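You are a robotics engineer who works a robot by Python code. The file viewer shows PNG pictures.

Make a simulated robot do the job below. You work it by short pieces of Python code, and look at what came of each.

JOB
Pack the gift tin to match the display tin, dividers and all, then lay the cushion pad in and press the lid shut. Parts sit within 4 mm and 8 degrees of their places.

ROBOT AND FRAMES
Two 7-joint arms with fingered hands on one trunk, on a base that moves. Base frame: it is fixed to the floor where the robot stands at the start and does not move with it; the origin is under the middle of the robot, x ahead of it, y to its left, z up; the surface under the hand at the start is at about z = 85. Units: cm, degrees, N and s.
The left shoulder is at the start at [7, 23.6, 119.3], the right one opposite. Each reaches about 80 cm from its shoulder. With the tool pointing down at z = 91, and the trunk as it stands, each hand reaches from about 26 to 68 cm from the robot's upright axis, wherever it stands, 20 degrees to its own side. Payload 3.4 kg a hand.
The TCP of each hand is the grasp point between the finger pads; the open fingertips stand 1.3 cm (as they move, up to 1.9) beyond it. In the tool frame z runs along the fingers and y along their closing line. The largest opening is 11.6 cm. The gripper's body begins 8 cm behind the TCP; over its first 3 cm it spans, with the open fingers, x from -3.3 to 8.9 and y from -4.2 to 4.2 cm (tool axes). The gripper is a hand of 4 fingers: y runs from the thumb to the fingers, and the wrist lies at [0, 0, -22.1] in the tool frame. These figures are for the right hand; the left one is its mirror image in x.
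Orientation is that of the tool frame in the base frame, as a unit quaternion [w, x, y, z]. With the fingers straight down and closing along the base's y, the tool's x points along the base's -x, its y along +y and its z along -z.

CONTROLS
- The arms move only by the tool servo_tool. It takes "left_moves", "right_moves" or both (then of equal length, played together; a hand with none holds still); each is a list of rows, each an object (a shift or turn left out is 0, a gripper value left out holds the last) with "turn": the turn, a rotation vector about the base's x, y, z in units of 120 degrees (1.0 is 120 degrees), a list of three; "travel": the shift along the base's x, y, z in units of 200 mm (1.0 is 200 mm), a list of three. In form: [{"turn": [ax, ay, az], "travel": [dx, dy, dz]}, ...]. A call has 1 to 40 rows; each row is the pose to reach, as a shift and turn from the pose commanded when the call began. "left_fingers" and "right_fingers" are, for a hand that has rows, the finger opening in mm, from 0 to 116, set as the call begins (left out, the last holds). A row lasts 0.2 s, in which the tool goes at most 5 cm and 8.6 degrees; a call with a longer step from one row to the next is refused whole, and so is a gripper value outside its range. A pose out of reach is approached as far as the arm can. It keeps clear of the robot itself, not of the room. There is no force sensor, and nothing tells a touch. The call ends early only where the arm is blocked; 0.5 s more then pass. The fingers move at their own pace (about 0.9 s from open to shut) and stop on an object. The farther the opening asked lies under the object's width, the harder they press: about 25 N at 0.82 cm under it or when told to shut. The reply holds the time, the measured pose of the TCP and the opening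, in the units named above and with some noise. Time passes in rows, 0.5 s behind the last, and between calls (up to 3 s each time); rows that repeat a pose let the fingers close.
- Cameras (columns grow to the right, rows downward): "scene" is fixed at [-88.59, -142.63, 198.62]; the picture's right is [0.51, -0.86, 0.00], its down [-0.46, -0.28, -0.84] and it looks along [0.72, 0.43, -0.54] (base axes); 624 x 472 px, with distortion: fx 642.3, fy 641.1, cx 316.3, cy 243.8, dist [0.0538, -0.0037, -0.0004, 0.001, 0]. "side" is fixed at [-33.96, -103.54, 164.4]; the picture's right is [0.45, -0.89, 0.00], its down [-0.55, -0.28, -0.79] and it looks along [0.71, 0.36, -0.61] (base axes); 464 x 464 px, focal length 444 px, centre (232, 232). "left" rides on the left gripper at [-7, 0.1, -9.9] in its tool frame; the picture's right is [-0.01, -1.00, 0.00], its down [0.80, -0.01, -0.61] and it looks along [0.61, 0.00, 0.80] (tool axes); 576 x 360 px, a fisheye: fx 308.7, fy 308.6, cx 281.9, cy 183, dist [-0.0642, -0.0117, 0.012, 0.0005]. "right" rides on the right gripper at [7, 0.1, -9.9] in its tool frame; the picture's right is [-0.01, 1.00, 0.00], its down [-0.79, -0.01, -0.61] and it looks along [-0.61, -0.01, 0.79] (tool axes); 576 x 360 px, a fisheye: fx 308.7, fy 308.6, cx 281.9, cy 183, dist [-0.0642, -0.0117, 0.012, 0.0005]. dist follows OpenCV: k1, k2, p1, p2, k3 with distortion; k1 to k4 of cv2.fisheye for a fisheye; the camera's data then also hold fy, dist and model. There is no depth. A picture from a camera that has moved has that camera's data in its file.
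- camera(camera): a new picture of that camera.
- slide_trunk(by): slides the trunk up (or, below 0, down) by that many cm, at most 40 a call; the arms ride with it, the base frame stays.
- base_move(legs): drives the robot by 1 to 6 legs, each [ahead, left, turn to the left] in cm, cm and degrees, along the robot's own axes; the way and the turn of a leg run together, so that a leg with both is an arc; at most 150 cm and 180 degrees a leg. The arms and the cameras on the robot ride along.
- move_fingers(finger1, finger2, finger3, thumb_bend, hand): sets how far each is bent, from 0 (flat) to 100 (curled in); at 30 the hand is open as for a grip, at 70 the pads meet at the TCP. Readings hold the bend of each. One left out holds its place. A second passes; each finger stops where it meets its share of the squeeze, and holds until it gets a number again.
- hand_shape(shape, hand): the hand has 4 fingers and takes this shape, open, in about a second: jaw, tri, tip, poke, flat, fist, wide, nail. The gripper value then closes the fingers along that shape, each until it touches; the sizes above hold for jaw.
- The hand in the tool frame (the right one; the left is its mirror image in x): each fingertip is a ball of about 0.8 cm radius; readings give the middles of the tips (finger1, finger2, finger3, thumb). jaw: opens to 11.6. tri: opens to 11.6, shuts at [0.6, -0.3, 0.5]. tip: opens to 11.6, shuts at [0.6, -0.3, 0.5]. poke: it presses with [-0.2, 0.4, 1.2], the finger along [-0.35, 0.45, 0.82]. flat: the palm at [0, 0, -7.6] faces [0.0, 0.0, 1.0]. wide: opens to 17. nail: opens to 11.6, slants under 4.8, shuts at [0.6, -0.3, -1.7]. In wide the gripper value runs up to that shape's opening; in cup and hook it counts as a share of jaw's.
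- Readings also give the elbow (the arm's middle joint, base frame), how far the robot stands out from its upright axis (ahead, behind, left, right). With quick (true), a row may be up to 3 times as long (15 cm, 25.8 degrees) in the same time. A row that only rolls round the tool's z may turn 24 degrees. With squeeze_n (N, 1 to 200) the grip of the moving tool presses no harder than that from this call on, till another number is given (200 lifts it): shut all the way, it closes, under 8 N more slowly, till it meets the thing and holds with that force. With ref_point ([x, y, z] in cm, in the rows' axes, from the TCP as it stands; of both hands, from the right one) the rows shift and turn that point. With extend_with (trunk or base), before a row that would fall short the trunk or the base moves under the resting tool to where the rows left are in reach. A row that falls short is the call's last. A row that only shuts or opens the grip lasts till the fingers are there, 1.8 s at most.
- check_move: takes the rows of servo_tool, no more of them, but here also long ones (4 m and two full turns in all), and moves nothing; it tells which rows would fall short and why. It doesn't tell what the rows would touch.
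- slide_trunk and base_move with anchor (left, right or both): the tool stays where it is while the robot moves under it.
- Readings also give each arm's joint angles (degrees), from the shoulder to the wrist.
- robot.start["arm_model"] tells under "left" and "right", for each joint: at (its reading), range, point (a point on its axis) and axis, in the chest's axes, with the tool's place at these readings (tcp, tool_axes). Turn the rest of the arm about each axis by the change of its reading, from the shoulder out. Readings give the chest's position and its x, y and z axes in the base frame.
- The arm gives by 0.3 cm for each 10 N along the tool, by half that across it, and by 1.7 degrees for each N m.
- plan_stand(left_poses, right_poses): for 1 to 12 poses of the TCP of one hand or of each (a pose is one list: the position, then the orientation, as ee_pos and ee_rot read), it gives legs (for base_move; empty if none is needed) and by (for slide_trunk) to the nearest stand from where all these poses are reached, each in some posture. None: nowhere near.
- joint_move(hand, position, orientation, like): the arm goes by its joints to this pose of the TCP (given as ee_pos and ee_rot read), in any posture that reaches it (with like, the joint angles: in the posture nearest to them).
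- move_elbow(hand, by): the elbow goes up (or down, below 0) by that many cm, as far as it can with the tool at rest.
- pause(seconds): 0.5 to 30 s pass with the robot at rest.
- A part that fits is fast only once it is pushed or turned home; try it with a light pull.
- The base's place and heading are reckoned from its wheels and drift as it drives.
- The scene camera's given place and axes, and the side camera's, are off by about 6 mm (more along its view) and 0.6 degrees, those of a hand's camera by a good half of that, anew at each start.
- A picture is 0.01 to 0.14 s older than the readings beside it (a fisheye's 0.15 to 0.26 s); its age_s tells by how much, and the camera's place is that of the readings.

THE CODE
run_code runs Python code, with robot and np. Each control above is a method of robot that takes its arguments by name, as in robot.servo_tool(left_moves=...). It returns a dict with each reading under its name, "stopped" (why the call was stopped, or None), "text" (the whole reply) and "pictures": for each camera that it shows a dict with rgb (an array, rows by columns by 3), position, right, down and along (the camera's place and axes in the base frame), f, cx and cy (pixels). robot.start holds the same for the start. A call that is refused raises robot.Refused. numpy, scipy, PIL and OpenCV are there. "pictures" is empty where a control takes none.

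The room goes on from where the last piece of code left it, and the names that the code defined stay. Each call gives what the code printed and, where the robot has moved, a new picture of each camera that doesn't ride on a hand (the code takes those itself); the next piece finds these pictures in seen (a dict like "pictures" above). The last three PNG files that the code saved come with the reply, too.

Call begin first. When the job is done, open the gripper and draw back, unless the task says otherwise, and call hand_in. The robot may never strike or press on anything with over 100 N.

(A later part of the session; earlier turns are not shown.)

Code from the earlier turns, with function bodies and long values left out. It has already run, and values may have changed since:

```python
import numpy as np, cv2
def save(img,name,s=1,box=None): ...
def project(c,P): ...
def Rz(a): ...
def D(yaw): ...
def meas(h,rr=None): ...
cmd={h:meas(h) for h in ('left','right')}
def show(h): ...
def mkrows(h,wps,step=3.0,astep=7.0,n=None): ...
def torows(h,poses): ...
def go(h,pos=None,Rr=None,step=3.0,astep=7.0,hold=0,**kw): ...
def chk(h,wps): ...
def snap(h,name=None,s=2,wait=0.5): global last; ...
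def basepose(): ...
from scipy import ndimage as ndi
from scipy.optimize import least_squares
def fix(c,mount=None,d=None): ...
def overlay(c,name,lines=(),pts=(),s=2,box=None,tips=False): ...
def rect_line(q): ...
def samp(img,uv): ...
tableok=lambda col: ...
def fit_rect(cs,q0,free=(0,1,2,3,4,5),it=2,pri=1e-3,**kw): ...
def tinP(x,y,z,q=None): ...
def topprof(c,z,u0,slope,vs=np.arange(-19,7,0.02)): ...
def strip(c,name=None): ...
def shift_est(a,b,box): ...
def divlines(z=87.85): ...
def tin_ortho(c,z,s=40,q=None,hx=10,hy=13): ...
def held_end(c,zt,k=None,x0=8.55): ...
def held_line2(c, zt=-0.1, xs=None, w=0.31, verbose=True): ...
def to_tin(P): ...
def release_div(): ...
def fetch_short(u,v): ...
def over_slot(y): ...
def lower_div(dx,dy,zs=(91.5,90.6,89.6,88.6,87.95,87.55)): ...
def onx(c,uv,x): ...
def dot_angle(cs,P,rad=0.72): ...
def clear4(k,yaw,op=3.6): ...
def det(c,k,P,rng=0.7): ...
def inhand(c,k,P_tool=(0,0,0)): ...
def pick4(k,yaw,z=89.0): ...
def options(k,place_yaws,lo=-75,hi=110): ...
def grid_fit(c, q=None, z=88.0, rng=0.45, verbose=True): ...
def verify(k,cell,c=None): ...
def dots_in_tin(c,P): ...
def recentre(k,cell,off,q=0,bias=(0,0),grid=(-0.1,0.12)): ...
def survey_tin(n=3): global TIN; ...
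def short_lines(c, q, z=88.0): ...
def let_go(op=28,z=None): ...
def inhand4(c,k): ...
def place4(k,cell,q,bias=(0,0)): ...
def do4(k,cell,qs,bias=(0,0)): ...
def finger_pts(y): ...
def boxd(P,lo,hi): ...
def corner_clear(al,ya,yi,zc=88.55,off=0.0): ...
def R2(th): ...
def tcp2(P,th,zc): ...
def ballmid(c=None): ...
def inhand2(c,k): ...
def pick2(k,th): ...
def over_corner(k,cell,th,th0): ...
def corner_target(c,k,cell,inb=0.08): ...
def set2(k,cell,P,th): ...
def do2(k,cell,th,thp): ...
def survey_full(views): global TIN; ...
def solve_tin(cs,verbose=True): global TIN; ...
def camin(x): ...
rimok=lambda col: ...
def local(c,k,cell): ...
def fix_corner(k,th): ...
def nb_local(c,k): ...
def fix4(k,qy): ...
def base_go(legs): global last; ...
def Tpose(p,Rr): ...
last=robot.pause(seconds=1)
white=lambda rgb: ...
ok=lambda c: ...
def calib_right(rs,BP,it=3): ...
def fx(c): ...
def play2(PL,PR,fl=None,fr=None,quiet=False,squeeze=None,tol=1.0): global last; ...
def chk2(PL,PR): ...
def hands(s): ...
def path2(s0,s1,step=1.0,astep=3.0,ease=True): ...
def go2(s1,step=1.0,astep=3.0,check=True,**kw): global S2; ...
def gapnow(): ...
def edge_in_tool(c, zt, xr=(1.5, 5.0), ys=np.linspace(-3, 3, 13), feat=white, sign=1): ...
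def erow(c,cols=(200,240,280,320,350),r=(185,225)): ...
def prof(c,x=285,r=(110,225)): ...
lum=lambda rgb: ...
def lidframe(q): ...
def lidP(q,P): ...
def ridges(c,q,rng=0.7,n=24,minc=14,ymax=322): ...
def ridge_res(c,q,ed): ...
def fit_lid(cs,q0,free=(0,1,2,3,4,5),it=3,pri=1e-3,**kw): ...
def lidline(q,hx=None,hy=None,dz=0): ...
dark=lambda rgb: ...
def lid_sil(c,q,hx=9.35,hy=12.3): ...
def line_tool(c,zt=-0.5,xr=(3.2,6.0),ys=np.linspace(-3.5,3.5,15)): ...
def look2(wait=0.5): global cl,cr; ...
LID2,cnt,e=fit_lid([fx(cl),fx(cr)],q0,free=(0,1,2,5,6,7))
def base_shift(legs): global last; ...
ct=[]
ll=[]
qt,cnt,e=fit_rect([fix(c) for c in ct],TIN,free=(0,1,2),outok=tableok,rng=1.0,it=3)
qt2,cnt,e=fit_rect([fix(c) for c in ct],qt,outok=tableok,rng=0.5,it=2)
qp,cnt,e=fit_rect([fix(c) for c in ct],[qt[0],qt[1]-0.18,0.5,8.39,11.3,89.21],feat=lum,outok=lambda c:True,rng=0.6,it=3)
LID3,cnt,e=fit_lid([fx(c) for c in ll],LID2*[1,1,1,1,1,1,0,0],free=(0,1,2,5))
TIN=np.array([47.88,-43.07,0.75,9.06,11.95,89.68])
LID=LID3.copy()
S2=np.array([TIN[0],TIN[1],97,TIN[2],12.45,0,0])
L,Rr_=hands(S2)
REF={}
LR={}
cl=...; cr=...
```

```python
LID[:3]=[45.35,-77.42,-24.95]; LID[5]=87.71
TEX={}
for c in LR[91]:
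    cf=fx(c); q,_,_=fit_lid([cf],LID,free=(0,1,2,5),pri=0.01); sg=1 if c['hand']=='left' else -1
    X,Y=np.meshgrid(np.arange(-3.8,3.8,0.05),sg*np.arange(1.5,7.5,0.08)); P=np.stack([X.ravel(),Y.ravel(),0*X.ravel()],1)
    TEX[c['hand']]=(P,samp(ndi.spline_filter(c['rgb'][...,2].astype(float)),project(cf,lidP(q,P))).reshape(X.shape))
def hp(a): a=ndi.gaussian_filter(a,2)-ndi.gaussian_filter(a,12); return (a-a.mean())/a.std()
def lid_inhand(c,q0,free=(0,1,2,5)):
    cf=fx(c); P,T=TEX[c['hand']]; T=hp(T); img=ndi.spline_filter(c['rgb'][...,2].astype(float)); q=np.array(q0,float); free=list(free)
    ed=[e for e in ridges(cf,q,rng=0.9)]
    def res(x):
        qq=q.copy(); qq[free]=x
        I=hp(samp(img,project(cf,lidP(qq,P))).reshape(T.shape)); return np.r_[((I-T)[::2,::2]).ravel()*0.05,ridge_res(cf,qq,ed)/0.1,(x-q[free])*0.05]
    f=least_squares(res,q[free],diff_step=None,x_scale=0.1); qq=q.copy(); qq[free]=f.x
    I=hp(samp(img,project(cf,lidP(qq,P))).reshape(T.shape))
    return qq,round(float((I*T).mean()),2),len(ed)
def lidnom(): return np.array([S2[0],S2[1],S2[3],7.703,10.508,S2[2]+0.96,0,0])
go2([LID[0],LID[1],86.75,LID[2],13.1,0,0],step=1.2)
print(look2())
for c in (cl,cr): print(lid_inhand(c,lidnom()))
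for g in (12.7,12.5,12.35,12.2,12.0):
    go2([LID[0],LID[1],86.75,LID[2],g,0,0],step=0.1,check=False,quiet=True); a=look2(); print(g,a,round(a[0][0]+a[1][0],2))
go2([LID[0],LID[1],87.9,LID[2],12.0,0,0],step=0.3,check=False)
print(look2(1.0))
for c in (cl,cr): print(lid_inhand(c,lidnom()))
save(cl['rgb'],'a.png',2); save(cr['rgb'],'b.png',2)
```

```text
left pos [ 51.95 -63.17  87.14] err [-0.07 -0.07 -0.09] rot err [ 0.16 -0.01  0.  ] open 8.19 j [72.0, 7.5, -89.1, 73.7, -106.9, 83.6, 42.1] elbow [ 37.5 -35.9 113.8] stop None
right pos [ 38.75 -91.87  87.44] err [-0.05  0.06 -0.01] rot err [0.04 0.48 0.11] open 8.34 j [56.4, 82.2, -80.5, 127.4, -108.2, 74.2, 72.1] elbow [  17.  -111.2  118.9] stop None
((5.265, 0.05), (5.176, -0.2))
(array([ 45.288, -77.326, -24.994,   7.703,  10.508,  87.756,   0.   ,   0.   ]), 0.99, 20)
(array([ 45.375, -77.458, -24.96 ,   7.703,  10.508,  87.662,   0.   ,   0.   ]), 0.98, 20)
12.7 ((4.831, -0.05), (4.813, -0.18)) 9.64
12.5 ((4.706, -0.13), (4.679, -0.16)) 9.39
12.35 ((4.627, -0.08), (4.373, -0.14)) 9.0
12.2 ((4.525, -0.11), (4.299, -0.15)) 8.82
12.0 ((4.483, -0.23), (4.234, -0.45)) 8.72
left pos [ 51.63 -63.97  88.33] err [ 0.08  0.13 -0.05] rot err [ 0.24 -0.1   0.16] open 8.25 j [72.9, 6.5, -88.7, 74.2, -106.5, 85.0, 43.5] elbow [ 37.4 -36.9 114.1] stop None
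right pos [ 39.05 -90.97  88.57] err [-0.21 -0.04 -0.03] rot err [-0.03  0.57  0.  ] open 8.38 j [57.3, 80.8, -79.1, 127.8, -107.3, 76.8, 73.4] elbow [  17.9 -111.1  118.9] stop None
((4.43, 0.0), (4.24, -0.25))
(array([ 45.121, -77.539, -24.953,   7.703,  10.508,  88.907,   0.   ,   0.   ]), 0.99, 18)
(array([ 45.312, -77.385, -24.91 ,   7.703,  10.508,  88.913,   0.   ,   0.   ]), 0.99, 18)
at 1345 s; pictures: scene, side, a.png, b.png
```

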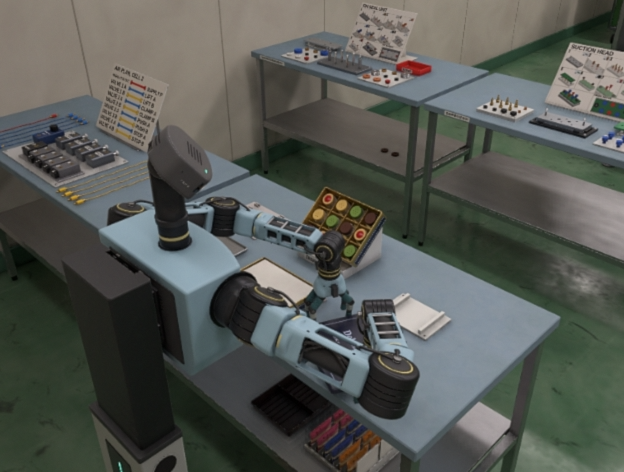

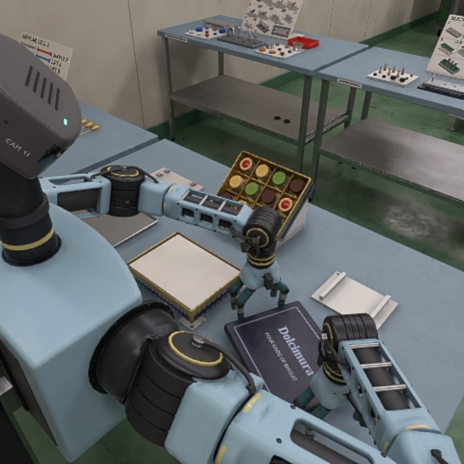

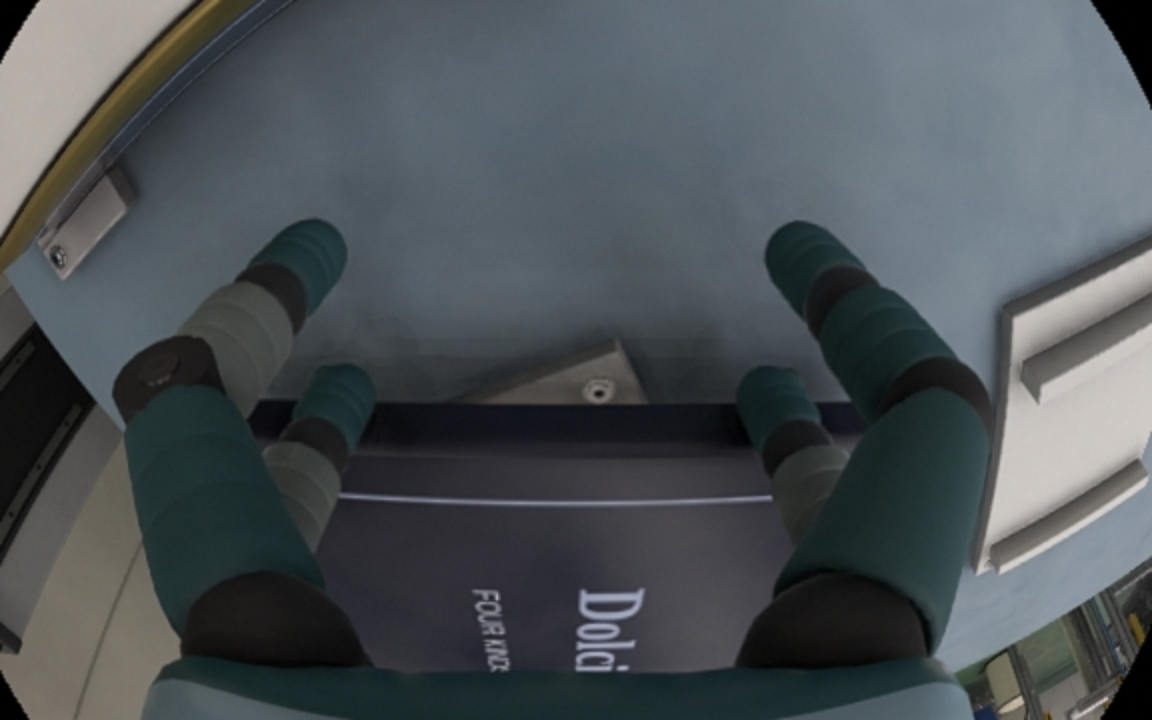

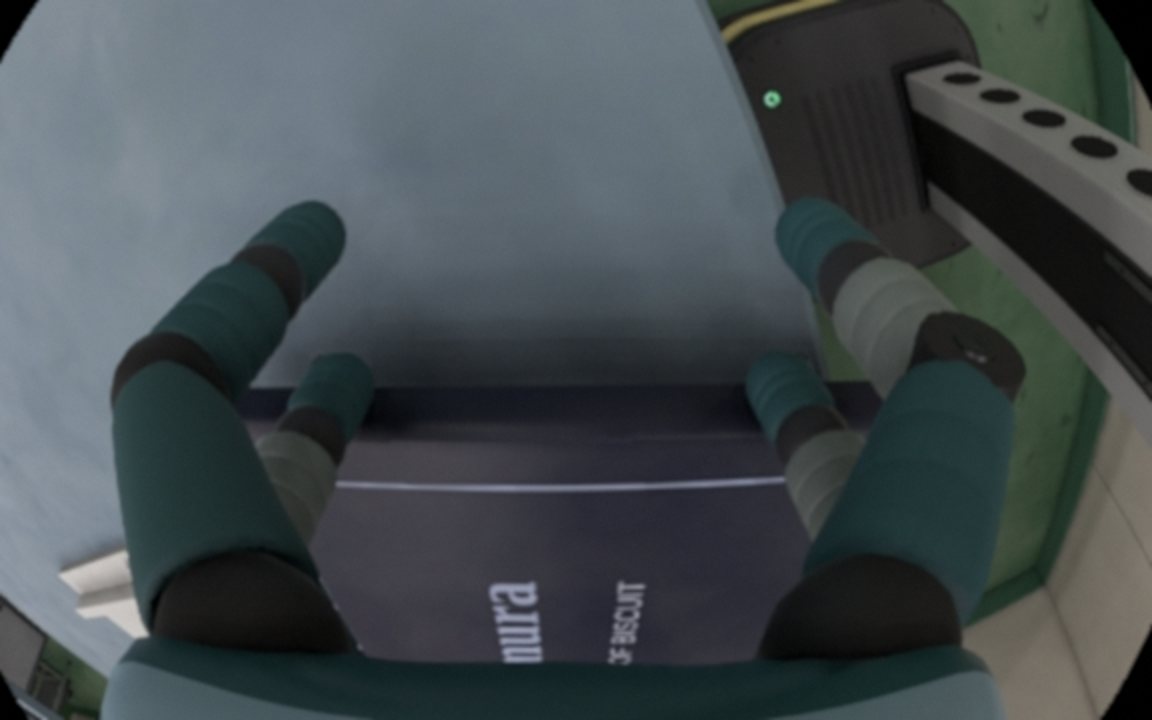

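```python
go2([LID[0],LID[1],91.9,LID[2],12.0,0,0],step=0.8,check=False,quiet=True)
a=look2(); print(a); assert a[0][0]>4.15 and a[1][0]>3.95
go2([TIN[0],TIN[1],91.9,0.9,12.0,0,0],step=1.3,astep=3)
go2([TIN[0],TIN[1],91.5,0.9,12.0,0,0],step=0.3,check=False,quiet=True)
print(look2(0.7))
QH=[lid_inhand(c,lidnom()) for c in (cl,cr)]; print(QH)
overlay(fx(cl),'a.png'); overlay(fx(cr),'b.png')
```

```text
((4.435, -0.23), (4.201, -0.44))
left pos [ 47.66 -28.1   92.55] err [0.01 0.27 0.17] rot err [ 0.5  -0.09 -0.12] open 8.2 j [69.0, 72.0, -79.3, 110.0, -99.8, 83.6, 38.8] elbow [ 21.9 -12.3 118.4] stop None
right pos [ 48.26 -57.86  92.48] err [ 0.04  0.09 -0.12] rot err [-0.78  0.3  -0.28] open 8.41 j [73.5, 10.2, -84.0, 86.8, -106.4, 92.6, 74.8] elbow [ 37.6 -86.6 114.8] stop None
((4.395, 0.16), (4.193, -0.4))
[(array([ 47.783, -43.303,   1.043,   7.703,  10.508,  92.458,   0.   ,   0.   ]), 0.99, 18), (array([ 47.734, -43.055,   1.145,   7.703,  10.508,  92.478,   0.   ,   0.   ]), 0.94, 24)]
at 1358 s; pictures: scene, side, a.png, b.png
```

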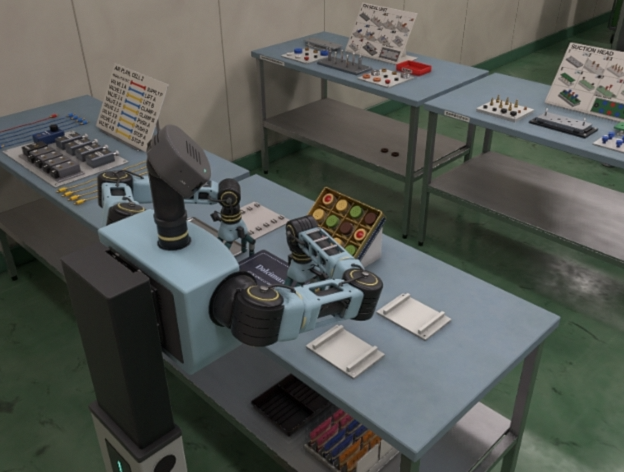

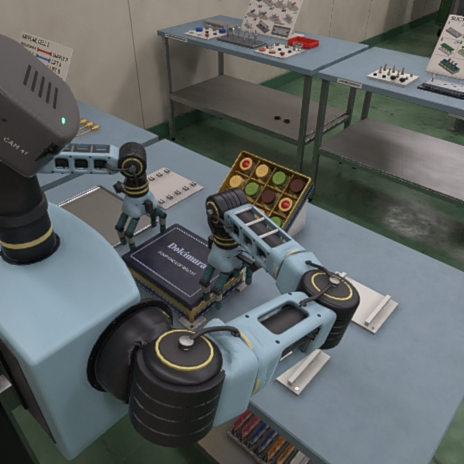

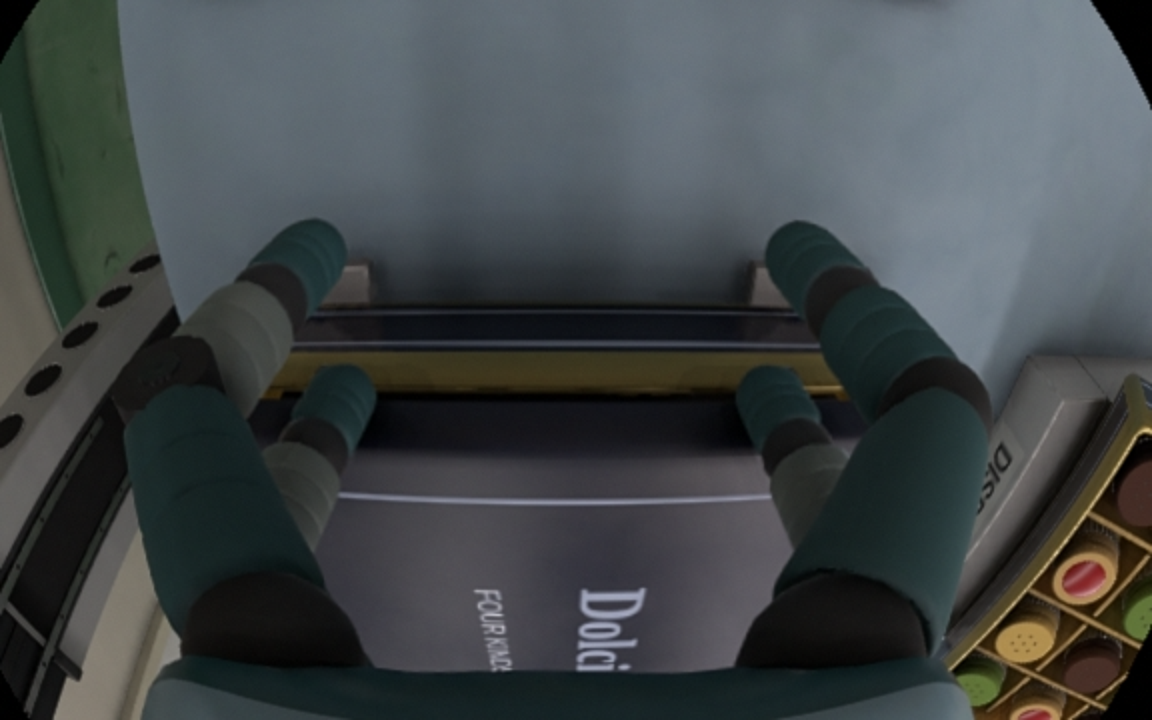

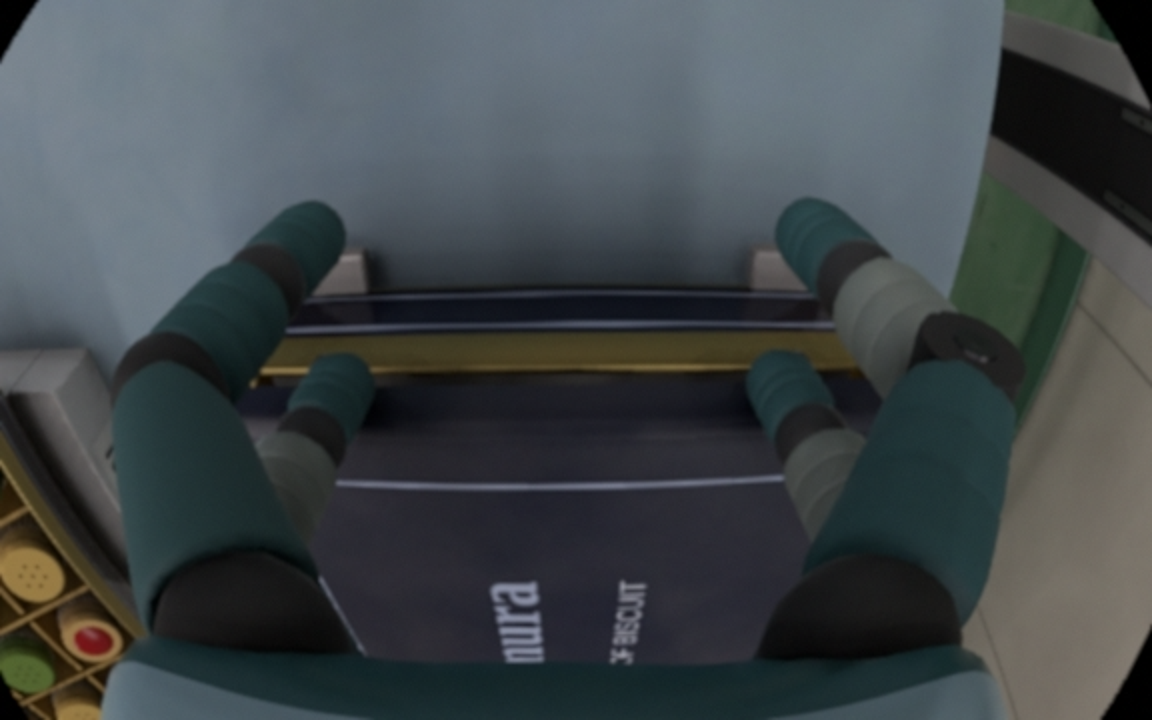

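```python
def tinfeat(c):
    cf=fx(c); sg=1 if c['hand']=='left' else -1; g=c['rgb'].astype(float); img=ndi.spline_filter(g[...,2]); imr=ndi.spline_filter(g[...,0]-g[...,2]); ir=ndi.spline_filter(g[...,0])
    # band top edge (blue -> gold) as apparent height on the end wall plane
    xs=np.linspace(-5.5,5.5,12); zs=np.arange(87.0,89.2,0.01); out=[]
    for x in xs:
        P=np.array([[tinP(x+d,sg*11.95,z) for d in (-0.3,0,0.3)] for z in zs[::4]])
        pr=samp(imr,project(cf,P)).mean(1); pr=np.interp(zs,zs[::4],pr); out.append(zs[np.argmax(ndi.gaussian_filter1d(pr,8,order=1))])
    k=np.polyfit(xs,out,1); o=to_tin(np.asarray(cf['position'])); sl=(sg*o[1]-11.95)/(o[2]-k[1])
    # bracket inner ends
    e=[]
    for sx in (-1,1):
        xx=np.arange(5.0,7.0,0.01); P=np.array([[tinP(sx*x,sg*y,86.1) for y in np.linspace(12.6,13.1,5)] for x in xx[::2]])
        pr=np.interp(xx,xx[::2],samp(ir,project(cf,P)).mean(1)); e.append(sx*xx[np.argmax(ndi.gaussian_filter1d(pr,6,order=1))])
    return dict(zband=round(k[1],3),dyaw=round(np.degrees(-sg*k[0]*sl)*-1,2),slope=round(sl,2),br=np.round(e,2),brc=round(np.mean(e),3))
for z in (94,91.5):
    for c in REF[z]: print('ref',z,c['hand'],tinfeat(c))
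for c in (cl,cr): print('now',c['hand'],tinfeat(c))
save(cl['rgb'],'a.png',4,box=(110,110,450,270)); save(cr['rgb'],'b.png',4,box=(110,110,450,270))
```

```text
ref 94 left {'zband': np.float64(87.938), 'dyaw': np.float64(-0.51), 'slope': np.float64(0.61), 'br': array([-5.82,  6.03]), 'brc': np.float64(0.105)}
ref 94 right {'zband': np.float64(87.925), 'dyaw': np.float64(-0.19), 'slope': np.float64(0.59), 'br': array([-5.87,  5.95]), 'brc': np.float64(0.04)}
ref 91.5 left {'zband': np.float64(88.053), 'dyaw': np.float64(-0.36), 'slope': np.float64(0.73), 'br': array([-5.88,  6.12]), 'brc': np.float64(0.12)}
ref 91.5 right {'zband': np.float64(87.906), 'dyaw': np.float64(-0.21), 'slope': np.float64(0.7), 'br': array([-5.78,  6.03]), 'brc': np.float64(0.125)}
now left {'zband': np.float64(88.542), 'dyaw': np.float64(-0.29), 'slope': np.float64(0.72), 'br': array([-5.84,  6.05]), 'brc': np.float64(0.105)}
now right {'zband': np.float64(88.226), 'dyaw': np.float64(-0.11), 'slope': np.float64(0.68), 'br': array([-5.82,  6.  ]), 'brc': np.float64(0.09)}
at 1358 s; pictures: a.png, b.png
```

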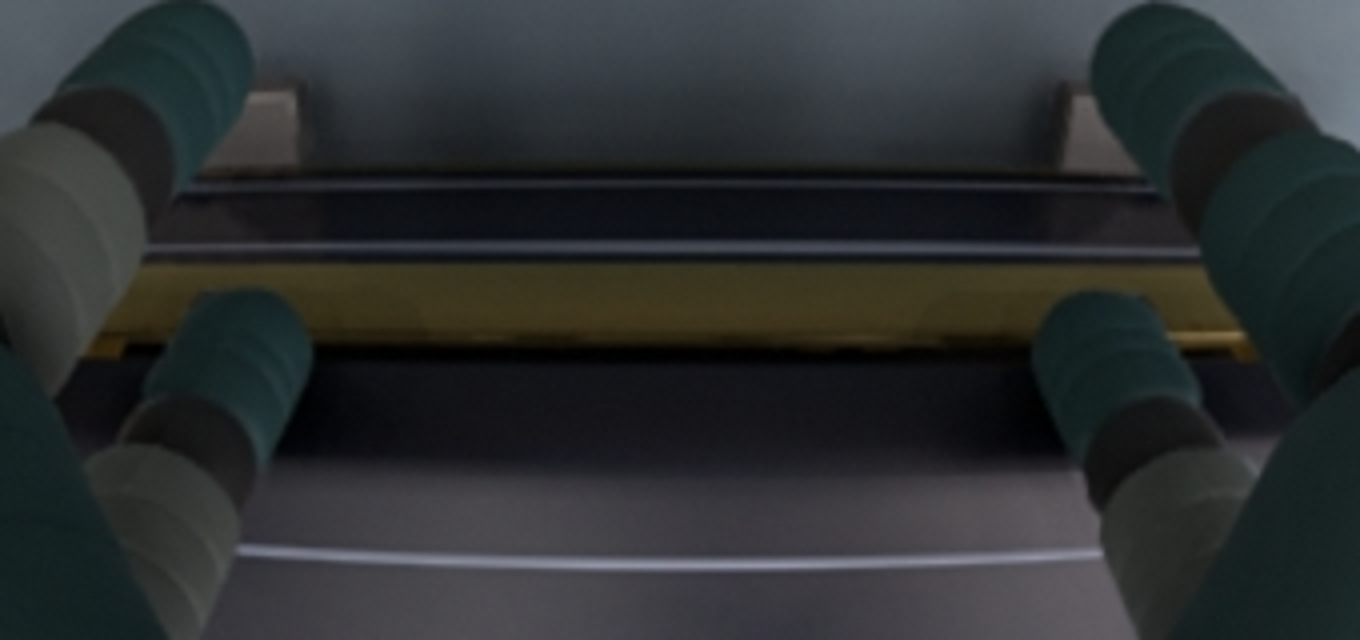

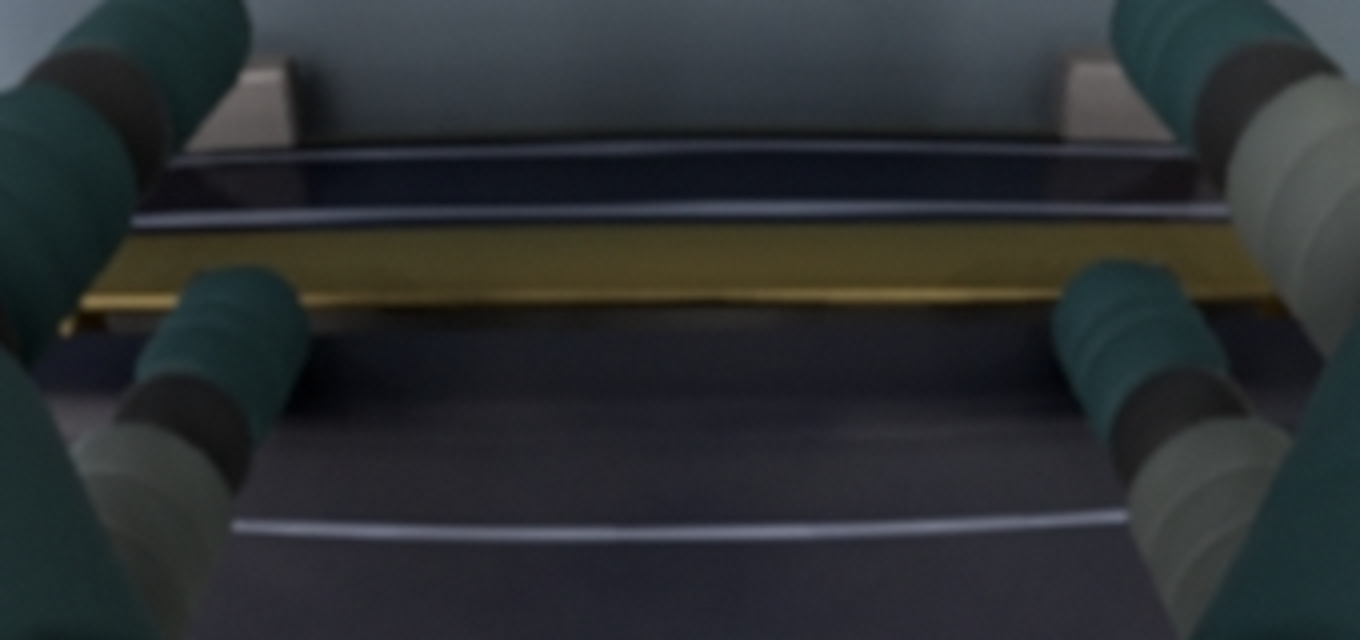

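```python
def align_report():
    out={}
    for c,ref,ut,yt in ((cl,REF[91.5][0],47.96,1.0),(cr,REF[91.5][1],47.847,0.965)):
        sg=1 if c['hand']=='left' else -1
        q,sc,n=lid_inhand(c,lidnom()); f=tinfeat(c); f0=tinfeat(ref)
        tv=TIN[1]-sg*(f['zband']-87.93)*f['slope']; tu=ut+f['brc']-f0['brc']
        du=(q[0]-sg*5*np.radians(q[2]))-(tu-sg*5*np.radians(yt))
        print(c['hand'],'lid',np.round(q[[0,1,2,5]],2),sc,'du %.2f dv %.2f'%(du,q[1]-tv),'dyaw %.2f'%(q[2]-(TIN[2]-f['dyaw'])),'zband',f['zband'],'in-hand z %.2f'%(q[5]-S2[2]))
        out[c['hand']]=(du,q[1]-tv)
    return out
go2([TIN[0]+0.11,TIN[1],90.5,0.7,12.0,0,0],step=0.3,check=False)
print(look2(0.7)); align_report()
save(cl['rgb'],'a.png',4,box=(110,110,450,270)); save(cr['rgb'],'b.png',4,box=(110,110,450,270))
```

```text
left pos [ 47.85 -28.13  90.76] err [ 0.04  0.24 -0.22] rot err [ 0.5  -0.09  0.08] open 8.18 j [67.6, 71.3, -80.1, 108.9, -101.0, 81.7, 38.7] elbow [ 22.2 -12.3 118. ] stop None
right pos [ 48.21 -57.78  91.07] err [-0.07  0.17 -0.13] rot err [-0.6   0.16 -0.08] open 8.42 j [72.4, 9.9, -85.0, 85.8, -107.5, 91.0, 74.3] elbow [ 37.5 -86.4 113.9] stop None
((4.442, 0.16), (4.174, -0.41))
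left lid [ 47.91 -43.23   0.8   91.56] 0.99 du -0.09 dv 0.32 dyaw 3.33 zband 88.546 in-hand z 1.06
right lid [ 47.84 -43.05   0.97  91.46] 0.95 du 0.08 dv -0.06 dyaw 0.23 zband 88.037 in-hand z 0.96
at 1361 s; pictures: scene, side, a.png, b.png
```

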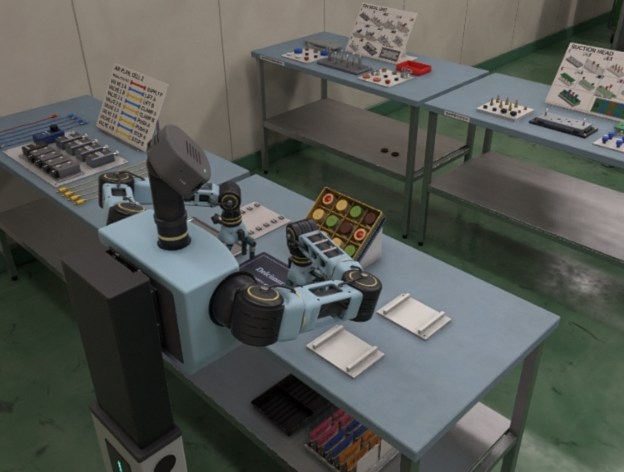

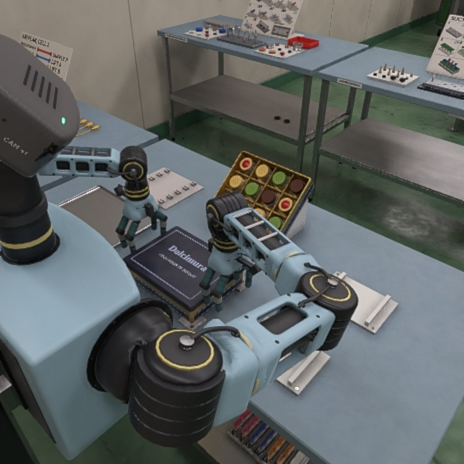

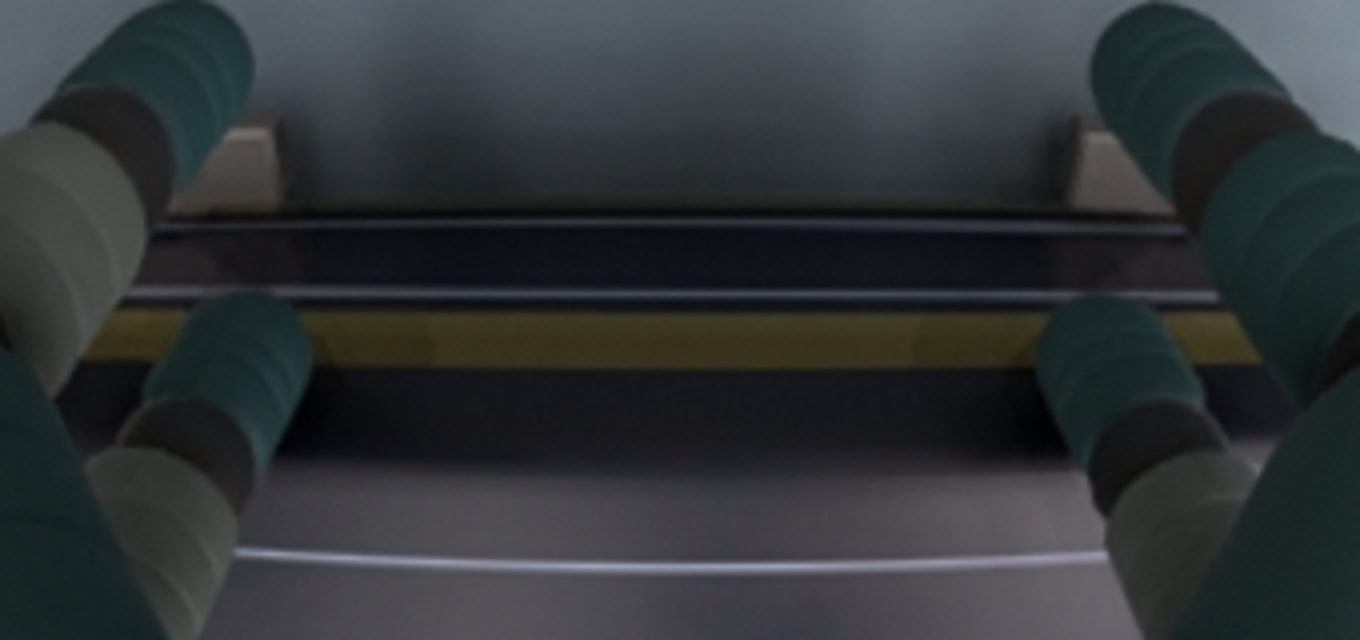

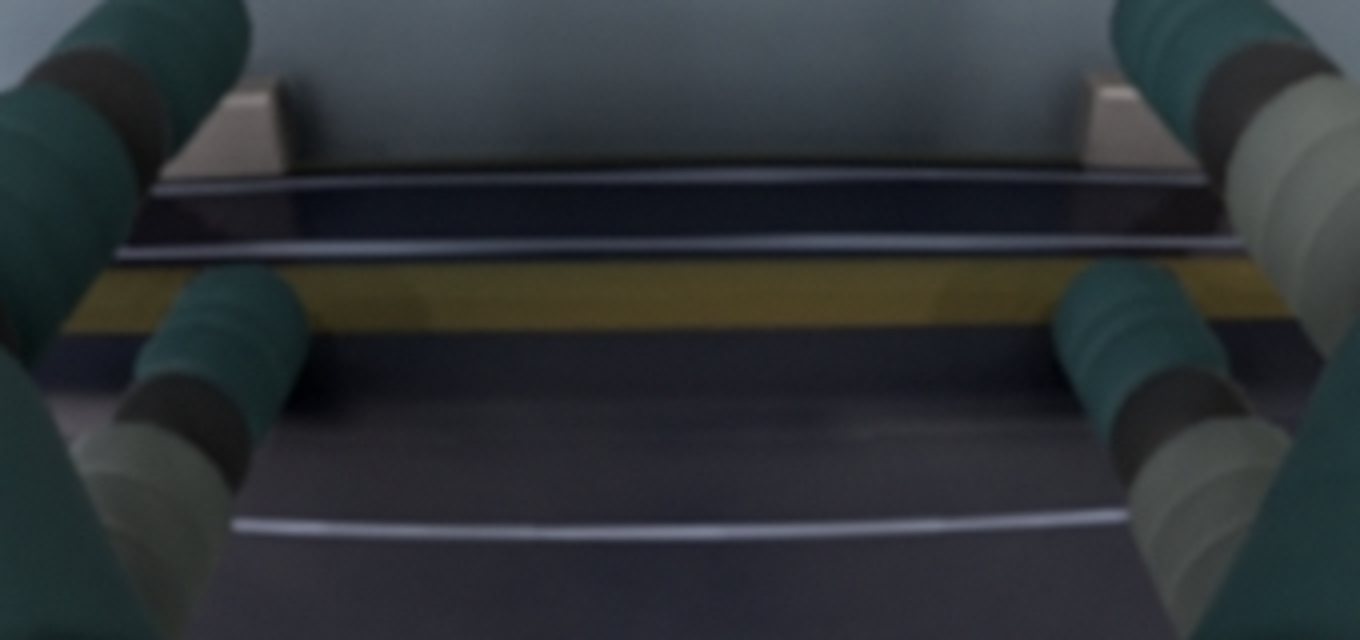

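```python
def strip(c):
    g=c['rgb'].astype(float); out=[]
    for x in (205,280,355):
        pr=(g[165:225,x-10:x+10,0]-g[165:225,x-10:x+10,2]).mean(1); out.append(round(float(np.clip((pr+4)/(max(pr.max(),25)+4),0,1).sum()),1))
    return out
print(strip(cl),strip(cr))
for z in (90.2,89.9,89.6,89.3,89.05):
    go2([TIN[0]+0.11,TIN[1]-0.08,z,0.62,12.0,0,0],step=0.15,check=False,quiet=True)
    a=look2(); print(z,a,round(a[0][0]+a[1][0],2),strip(cl),strip(cr),[round(float(meas(h)[0][2]-cmd[h][0][2]),2) for h in ('left','right')])
    if a[0][0]+a[1][0]>8.95: break
save(cl['rgb'],'a.png',4,box=(110,110,450,270)); save(cr['rgb'],'b.png',4,box=(110,110,450,270))
```

```text
[13.0, 13.0, 12.9] [15.2, 15.0, 14.9]
90.2 ((4.435, 0.14), (4.171, -0.13)) 8.61 [10.1, 10.8, 9.7] [10.3, 10.7, 10.4] [-0.06, -0.1]
89.9 ((4.431, -0.07), (4.19, -0.68)) 8.62 [6.6, 7.3, 6.8] [7.1, 7.5, 6.9] [-0.13, -0.04]
89.6 ((4.431, -0.33), (4.193, -0.59)) 8.62 [3.8, 4.9, 4.9] [2.9, 3.1, 2.7] [-0.13, 0.04]
89.3 ((4.377, 0.19), (4.23, 0.0)) 8.61 [0.9, 0.7, 0.9] [0.1, 0.2, 0.4] [-0.15, -0.17]
89.05 ((4.492, 0.06), (4.266, -0.26)) 8.76 [0.9, 1.0, 1.0] [0.0, 0.0, 0.1] [0.15, 0.17]
at 1369 s; pictures: scene, side, a.png, b.png
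```

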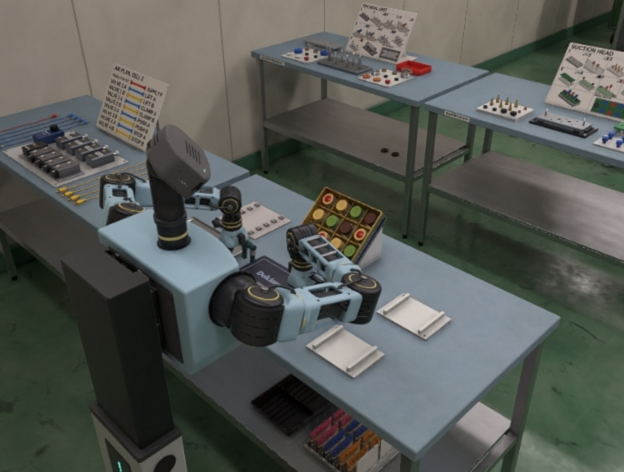

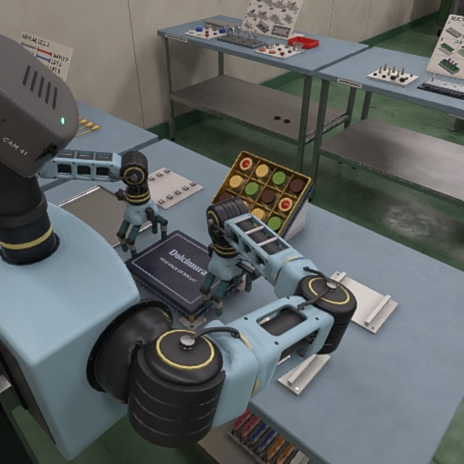

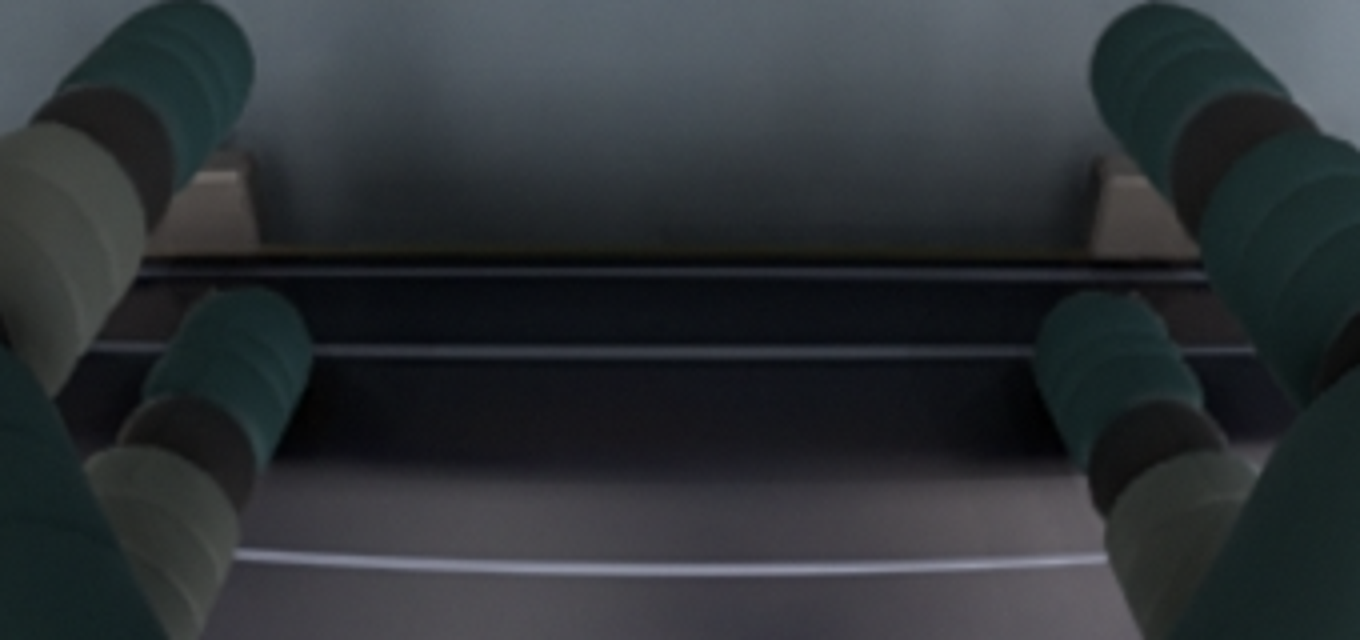

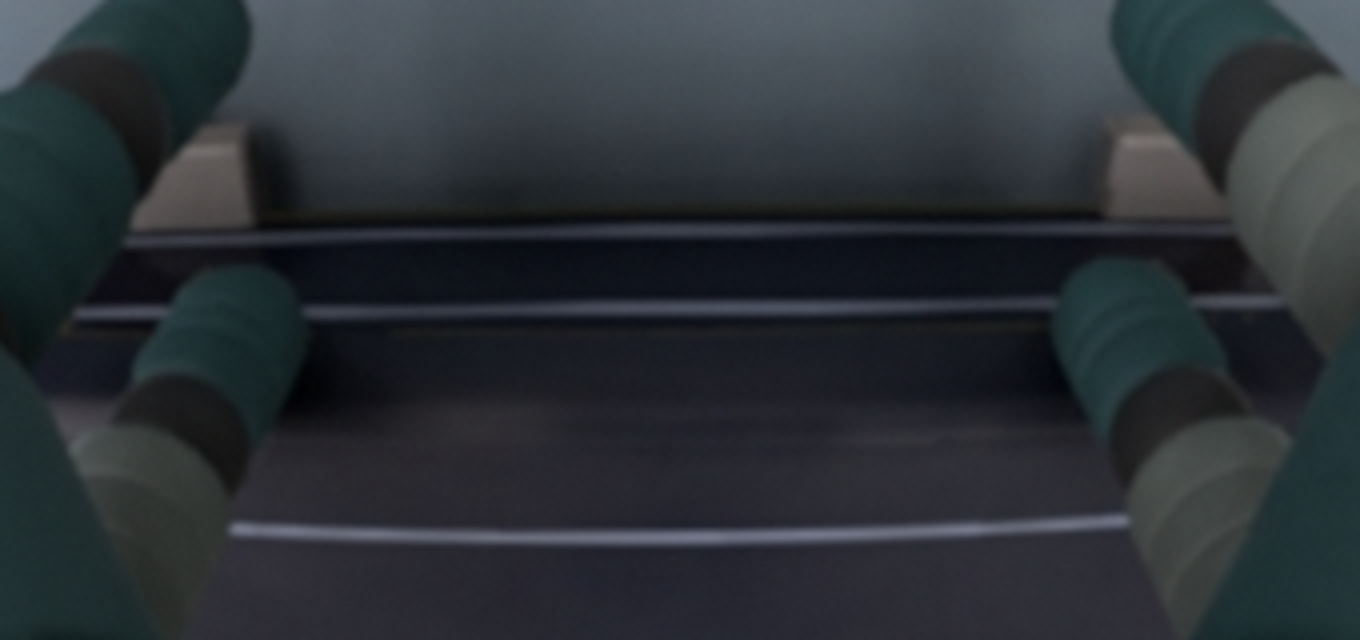

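```python
go2([TIN[0]+0.11,TIN[1]-0.08,89.2,0.62,13.0,0,0],step=0.25,check=False,quiet=True)
print(look2()); PRE_low=(cl,cr)
q0=np.array([47.95,-43.1,0.8,7.703,10.508,90.2,0,0])
go2([TIN[0]+0.11,TIN[1]-0.08,96,0.62,13.0,0,0],step=2,quiet=True)
cl=snap('left'); cr=snap('right',wait=0); PRE=(cl,cr); PRE_side=snap('side',wait=0)
for c in PRE: print(fit_lid([fx(c)],q0,free=(0,1,2,5,6,7),pri=0.01))
print(fit_lid([fx(c) for c in PRE],q0,free=(0,1,2,5,6,7),pri=0.01))
overlay(fx(cl),'a.png'); overlay(fx(cr),'b.png'); save(PRE_side['rgb'],'c.png',6,box=(110,210,270,345))
```

```text
((5.087, 0.27), (5.215, -0.09))
(array([ 47.849, -43.066,   0.723,   7.703,  10.508,  90.093,  -0.174,   0.174]), [[19, 23, 19, 11]], 0.008)
(array([ 47.999, -42.939,   0.596,   7.703,  10.508,  90.173,   0.6  ,   0.122]), [[20, 8, 19, 22]], 0.001)
(array([ 47.952, -42.959,   0.362,   7.703,  10.508,  90.212,   0.269,   0.257]), [[19, 24, 19, 11], [20, 11, 20, 22]], 0.047)
at 1374 s; pictures: scene, side, a.png, b.png, c.png
```

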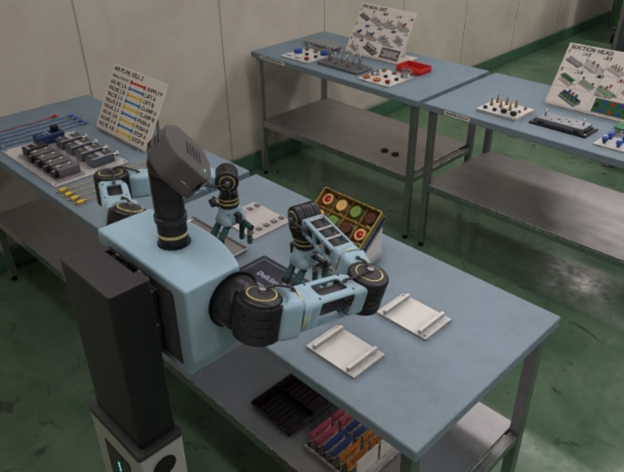

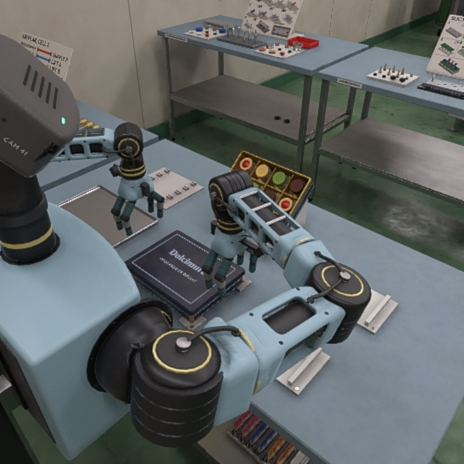

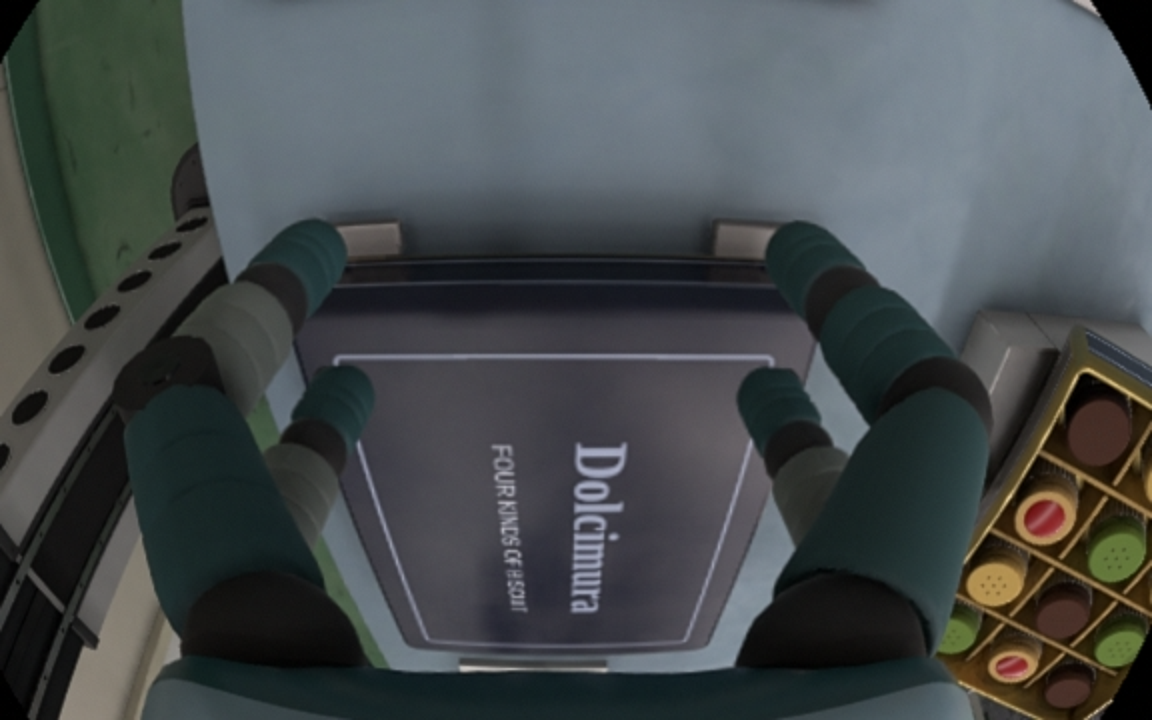

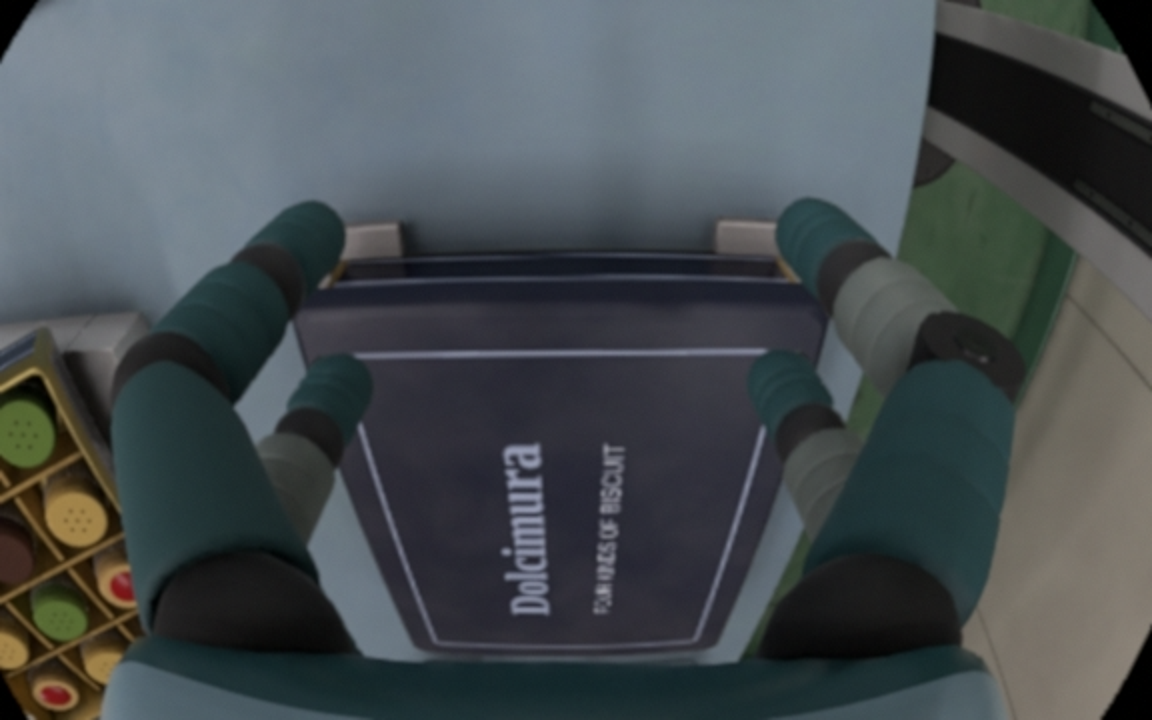

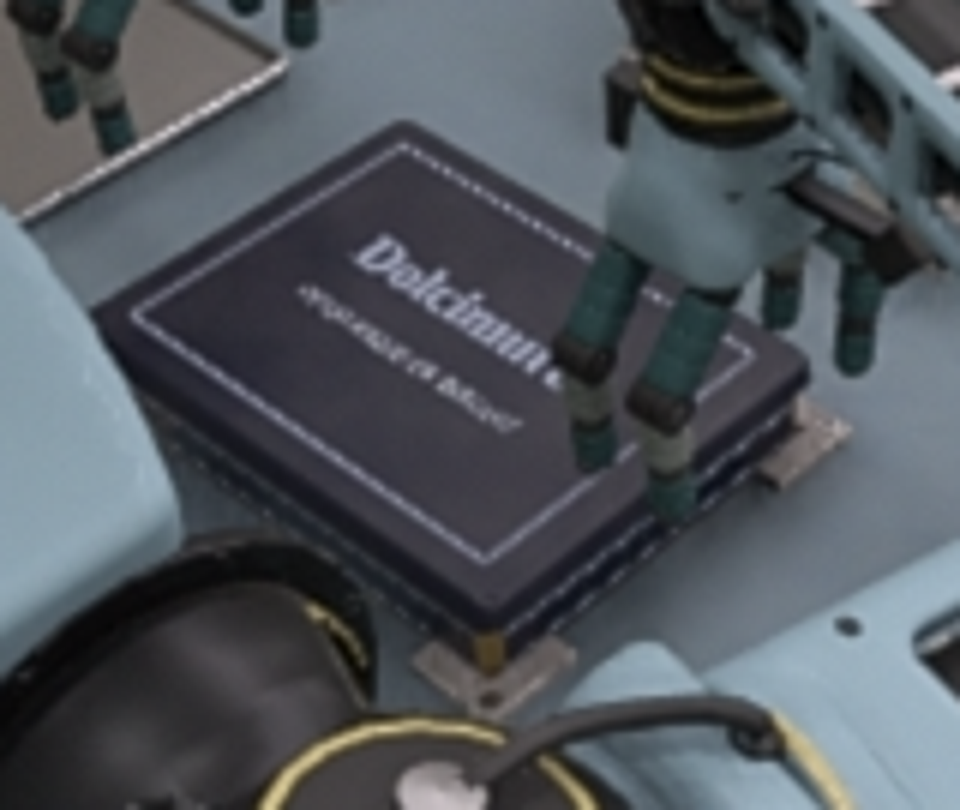

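```python
go('right',np.array((46,-85,103.)),D(90),quiet=True)
go('left',np.array((47.9,-43.05,97.)),D(90.7),fingers=0,squeeze=25,hold=3)
go('left',np.array((47.9,-43.05,92.2)),step=1.2)
print(last['left_fingertips'])
S0=snap('side',wait=0.5); P0c=snap('left',wait=0)
log=[]
for z in (91.6,91.3,91.0,90.7,90.4,90.1,89.8):
    poses=mkrows('left',[(np.array((47.9,-43.05,z)),None)],n=2); poses+=[poses[-1]]*2
    last=robot.servo_tool(left_moves=torows('left',poses)); cmd['left']=poses[-1]
    p,Rm=meas('left'); dz=p[2]-z
    print(z,'meas',np.round(p,2),'give %.2f ~%.0f N'%(dz,dz*33),'tips z',np.array(last['left_fingertips'])[:,2],'open',last['left_opening'],last['stopped'])
    if last['stopped'] or dz>1.25: break
last=robot.pause(seconds=1.0); print(meas('left')[0])
S1=snap('side',wait=0); P1c=snap('left',wait=0)
save(P1c['rgb'],'a.png',2); save(S1['rgb'],'b.png',6,box=(110,210,270,345))
```

```text
left pos [ 47.76 -43.12  96.85] err [-0.14 -0.07 -0.15] rot err [ 0.32  0.04 -0.08] open 0.0 j [77.1, 50.4, -79.9, 112.8, -97.8, 93.3, 62.0] elbow [ 30.6 -17.8 118. ] stop None
left pos [ 47.9  -43.11  92.13] err [ 0.   -0.06 -0.07] rot err [ 0.32  0.04 -0.24] open 0.0 j [72.5, 49.9, -82.9, 110.9, -103.0, 88.2, 61.1] elbow [ 30.2 -18.  116.1] stop None
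[[-1.9, 0.56, 0.54], [1.97, 0.48, 0.38], [1.83, -0.46, 0.33], [-1.86, -0.38, 0.26]]
91.6 meas [ 47.95 -43.09  91.64] give 0.04 ~1 N tips z [0.54 0.38 0.33 0.26] open 0.0 None
91.3 meas [ 47.96 -43.12  91.35] give 0.05 ~2 N tips z [0.5  0.38 0.33 0.26] open 0.0 None
91.0 meas [ 47.94 -43.12  91.31] give 0.31 ~10 N tips z [0.45 0.38 0.33 0.26] open 0.0 None
90.7 meas [ 47.92 -43.16  91.34] give 0.64 ~21 N tips z [0.45 0.38 0.33 0.34] open 0.0 None
90.4 meas [ 47.92 -43.17  91.32] give 0.92 ~30 N tips z [0.45 0.38 0.33 0.34] open 0.0 None
90.1 meas [ 47.92 -43.17  91.31] give 1.21 ~40 N tips z [0.45 0.38 0.33 0.34] open 0.0 None
89.8 meas [ 47.91 -43.17  91.3 ] give 1.50 ~50 N tips z [0.45 0.38 0.33 0.34] open 0.0 None
[ 47.906 -43.172  91.3  ]
at 1389 s; pictures: scene, side, a.png, b.png
```

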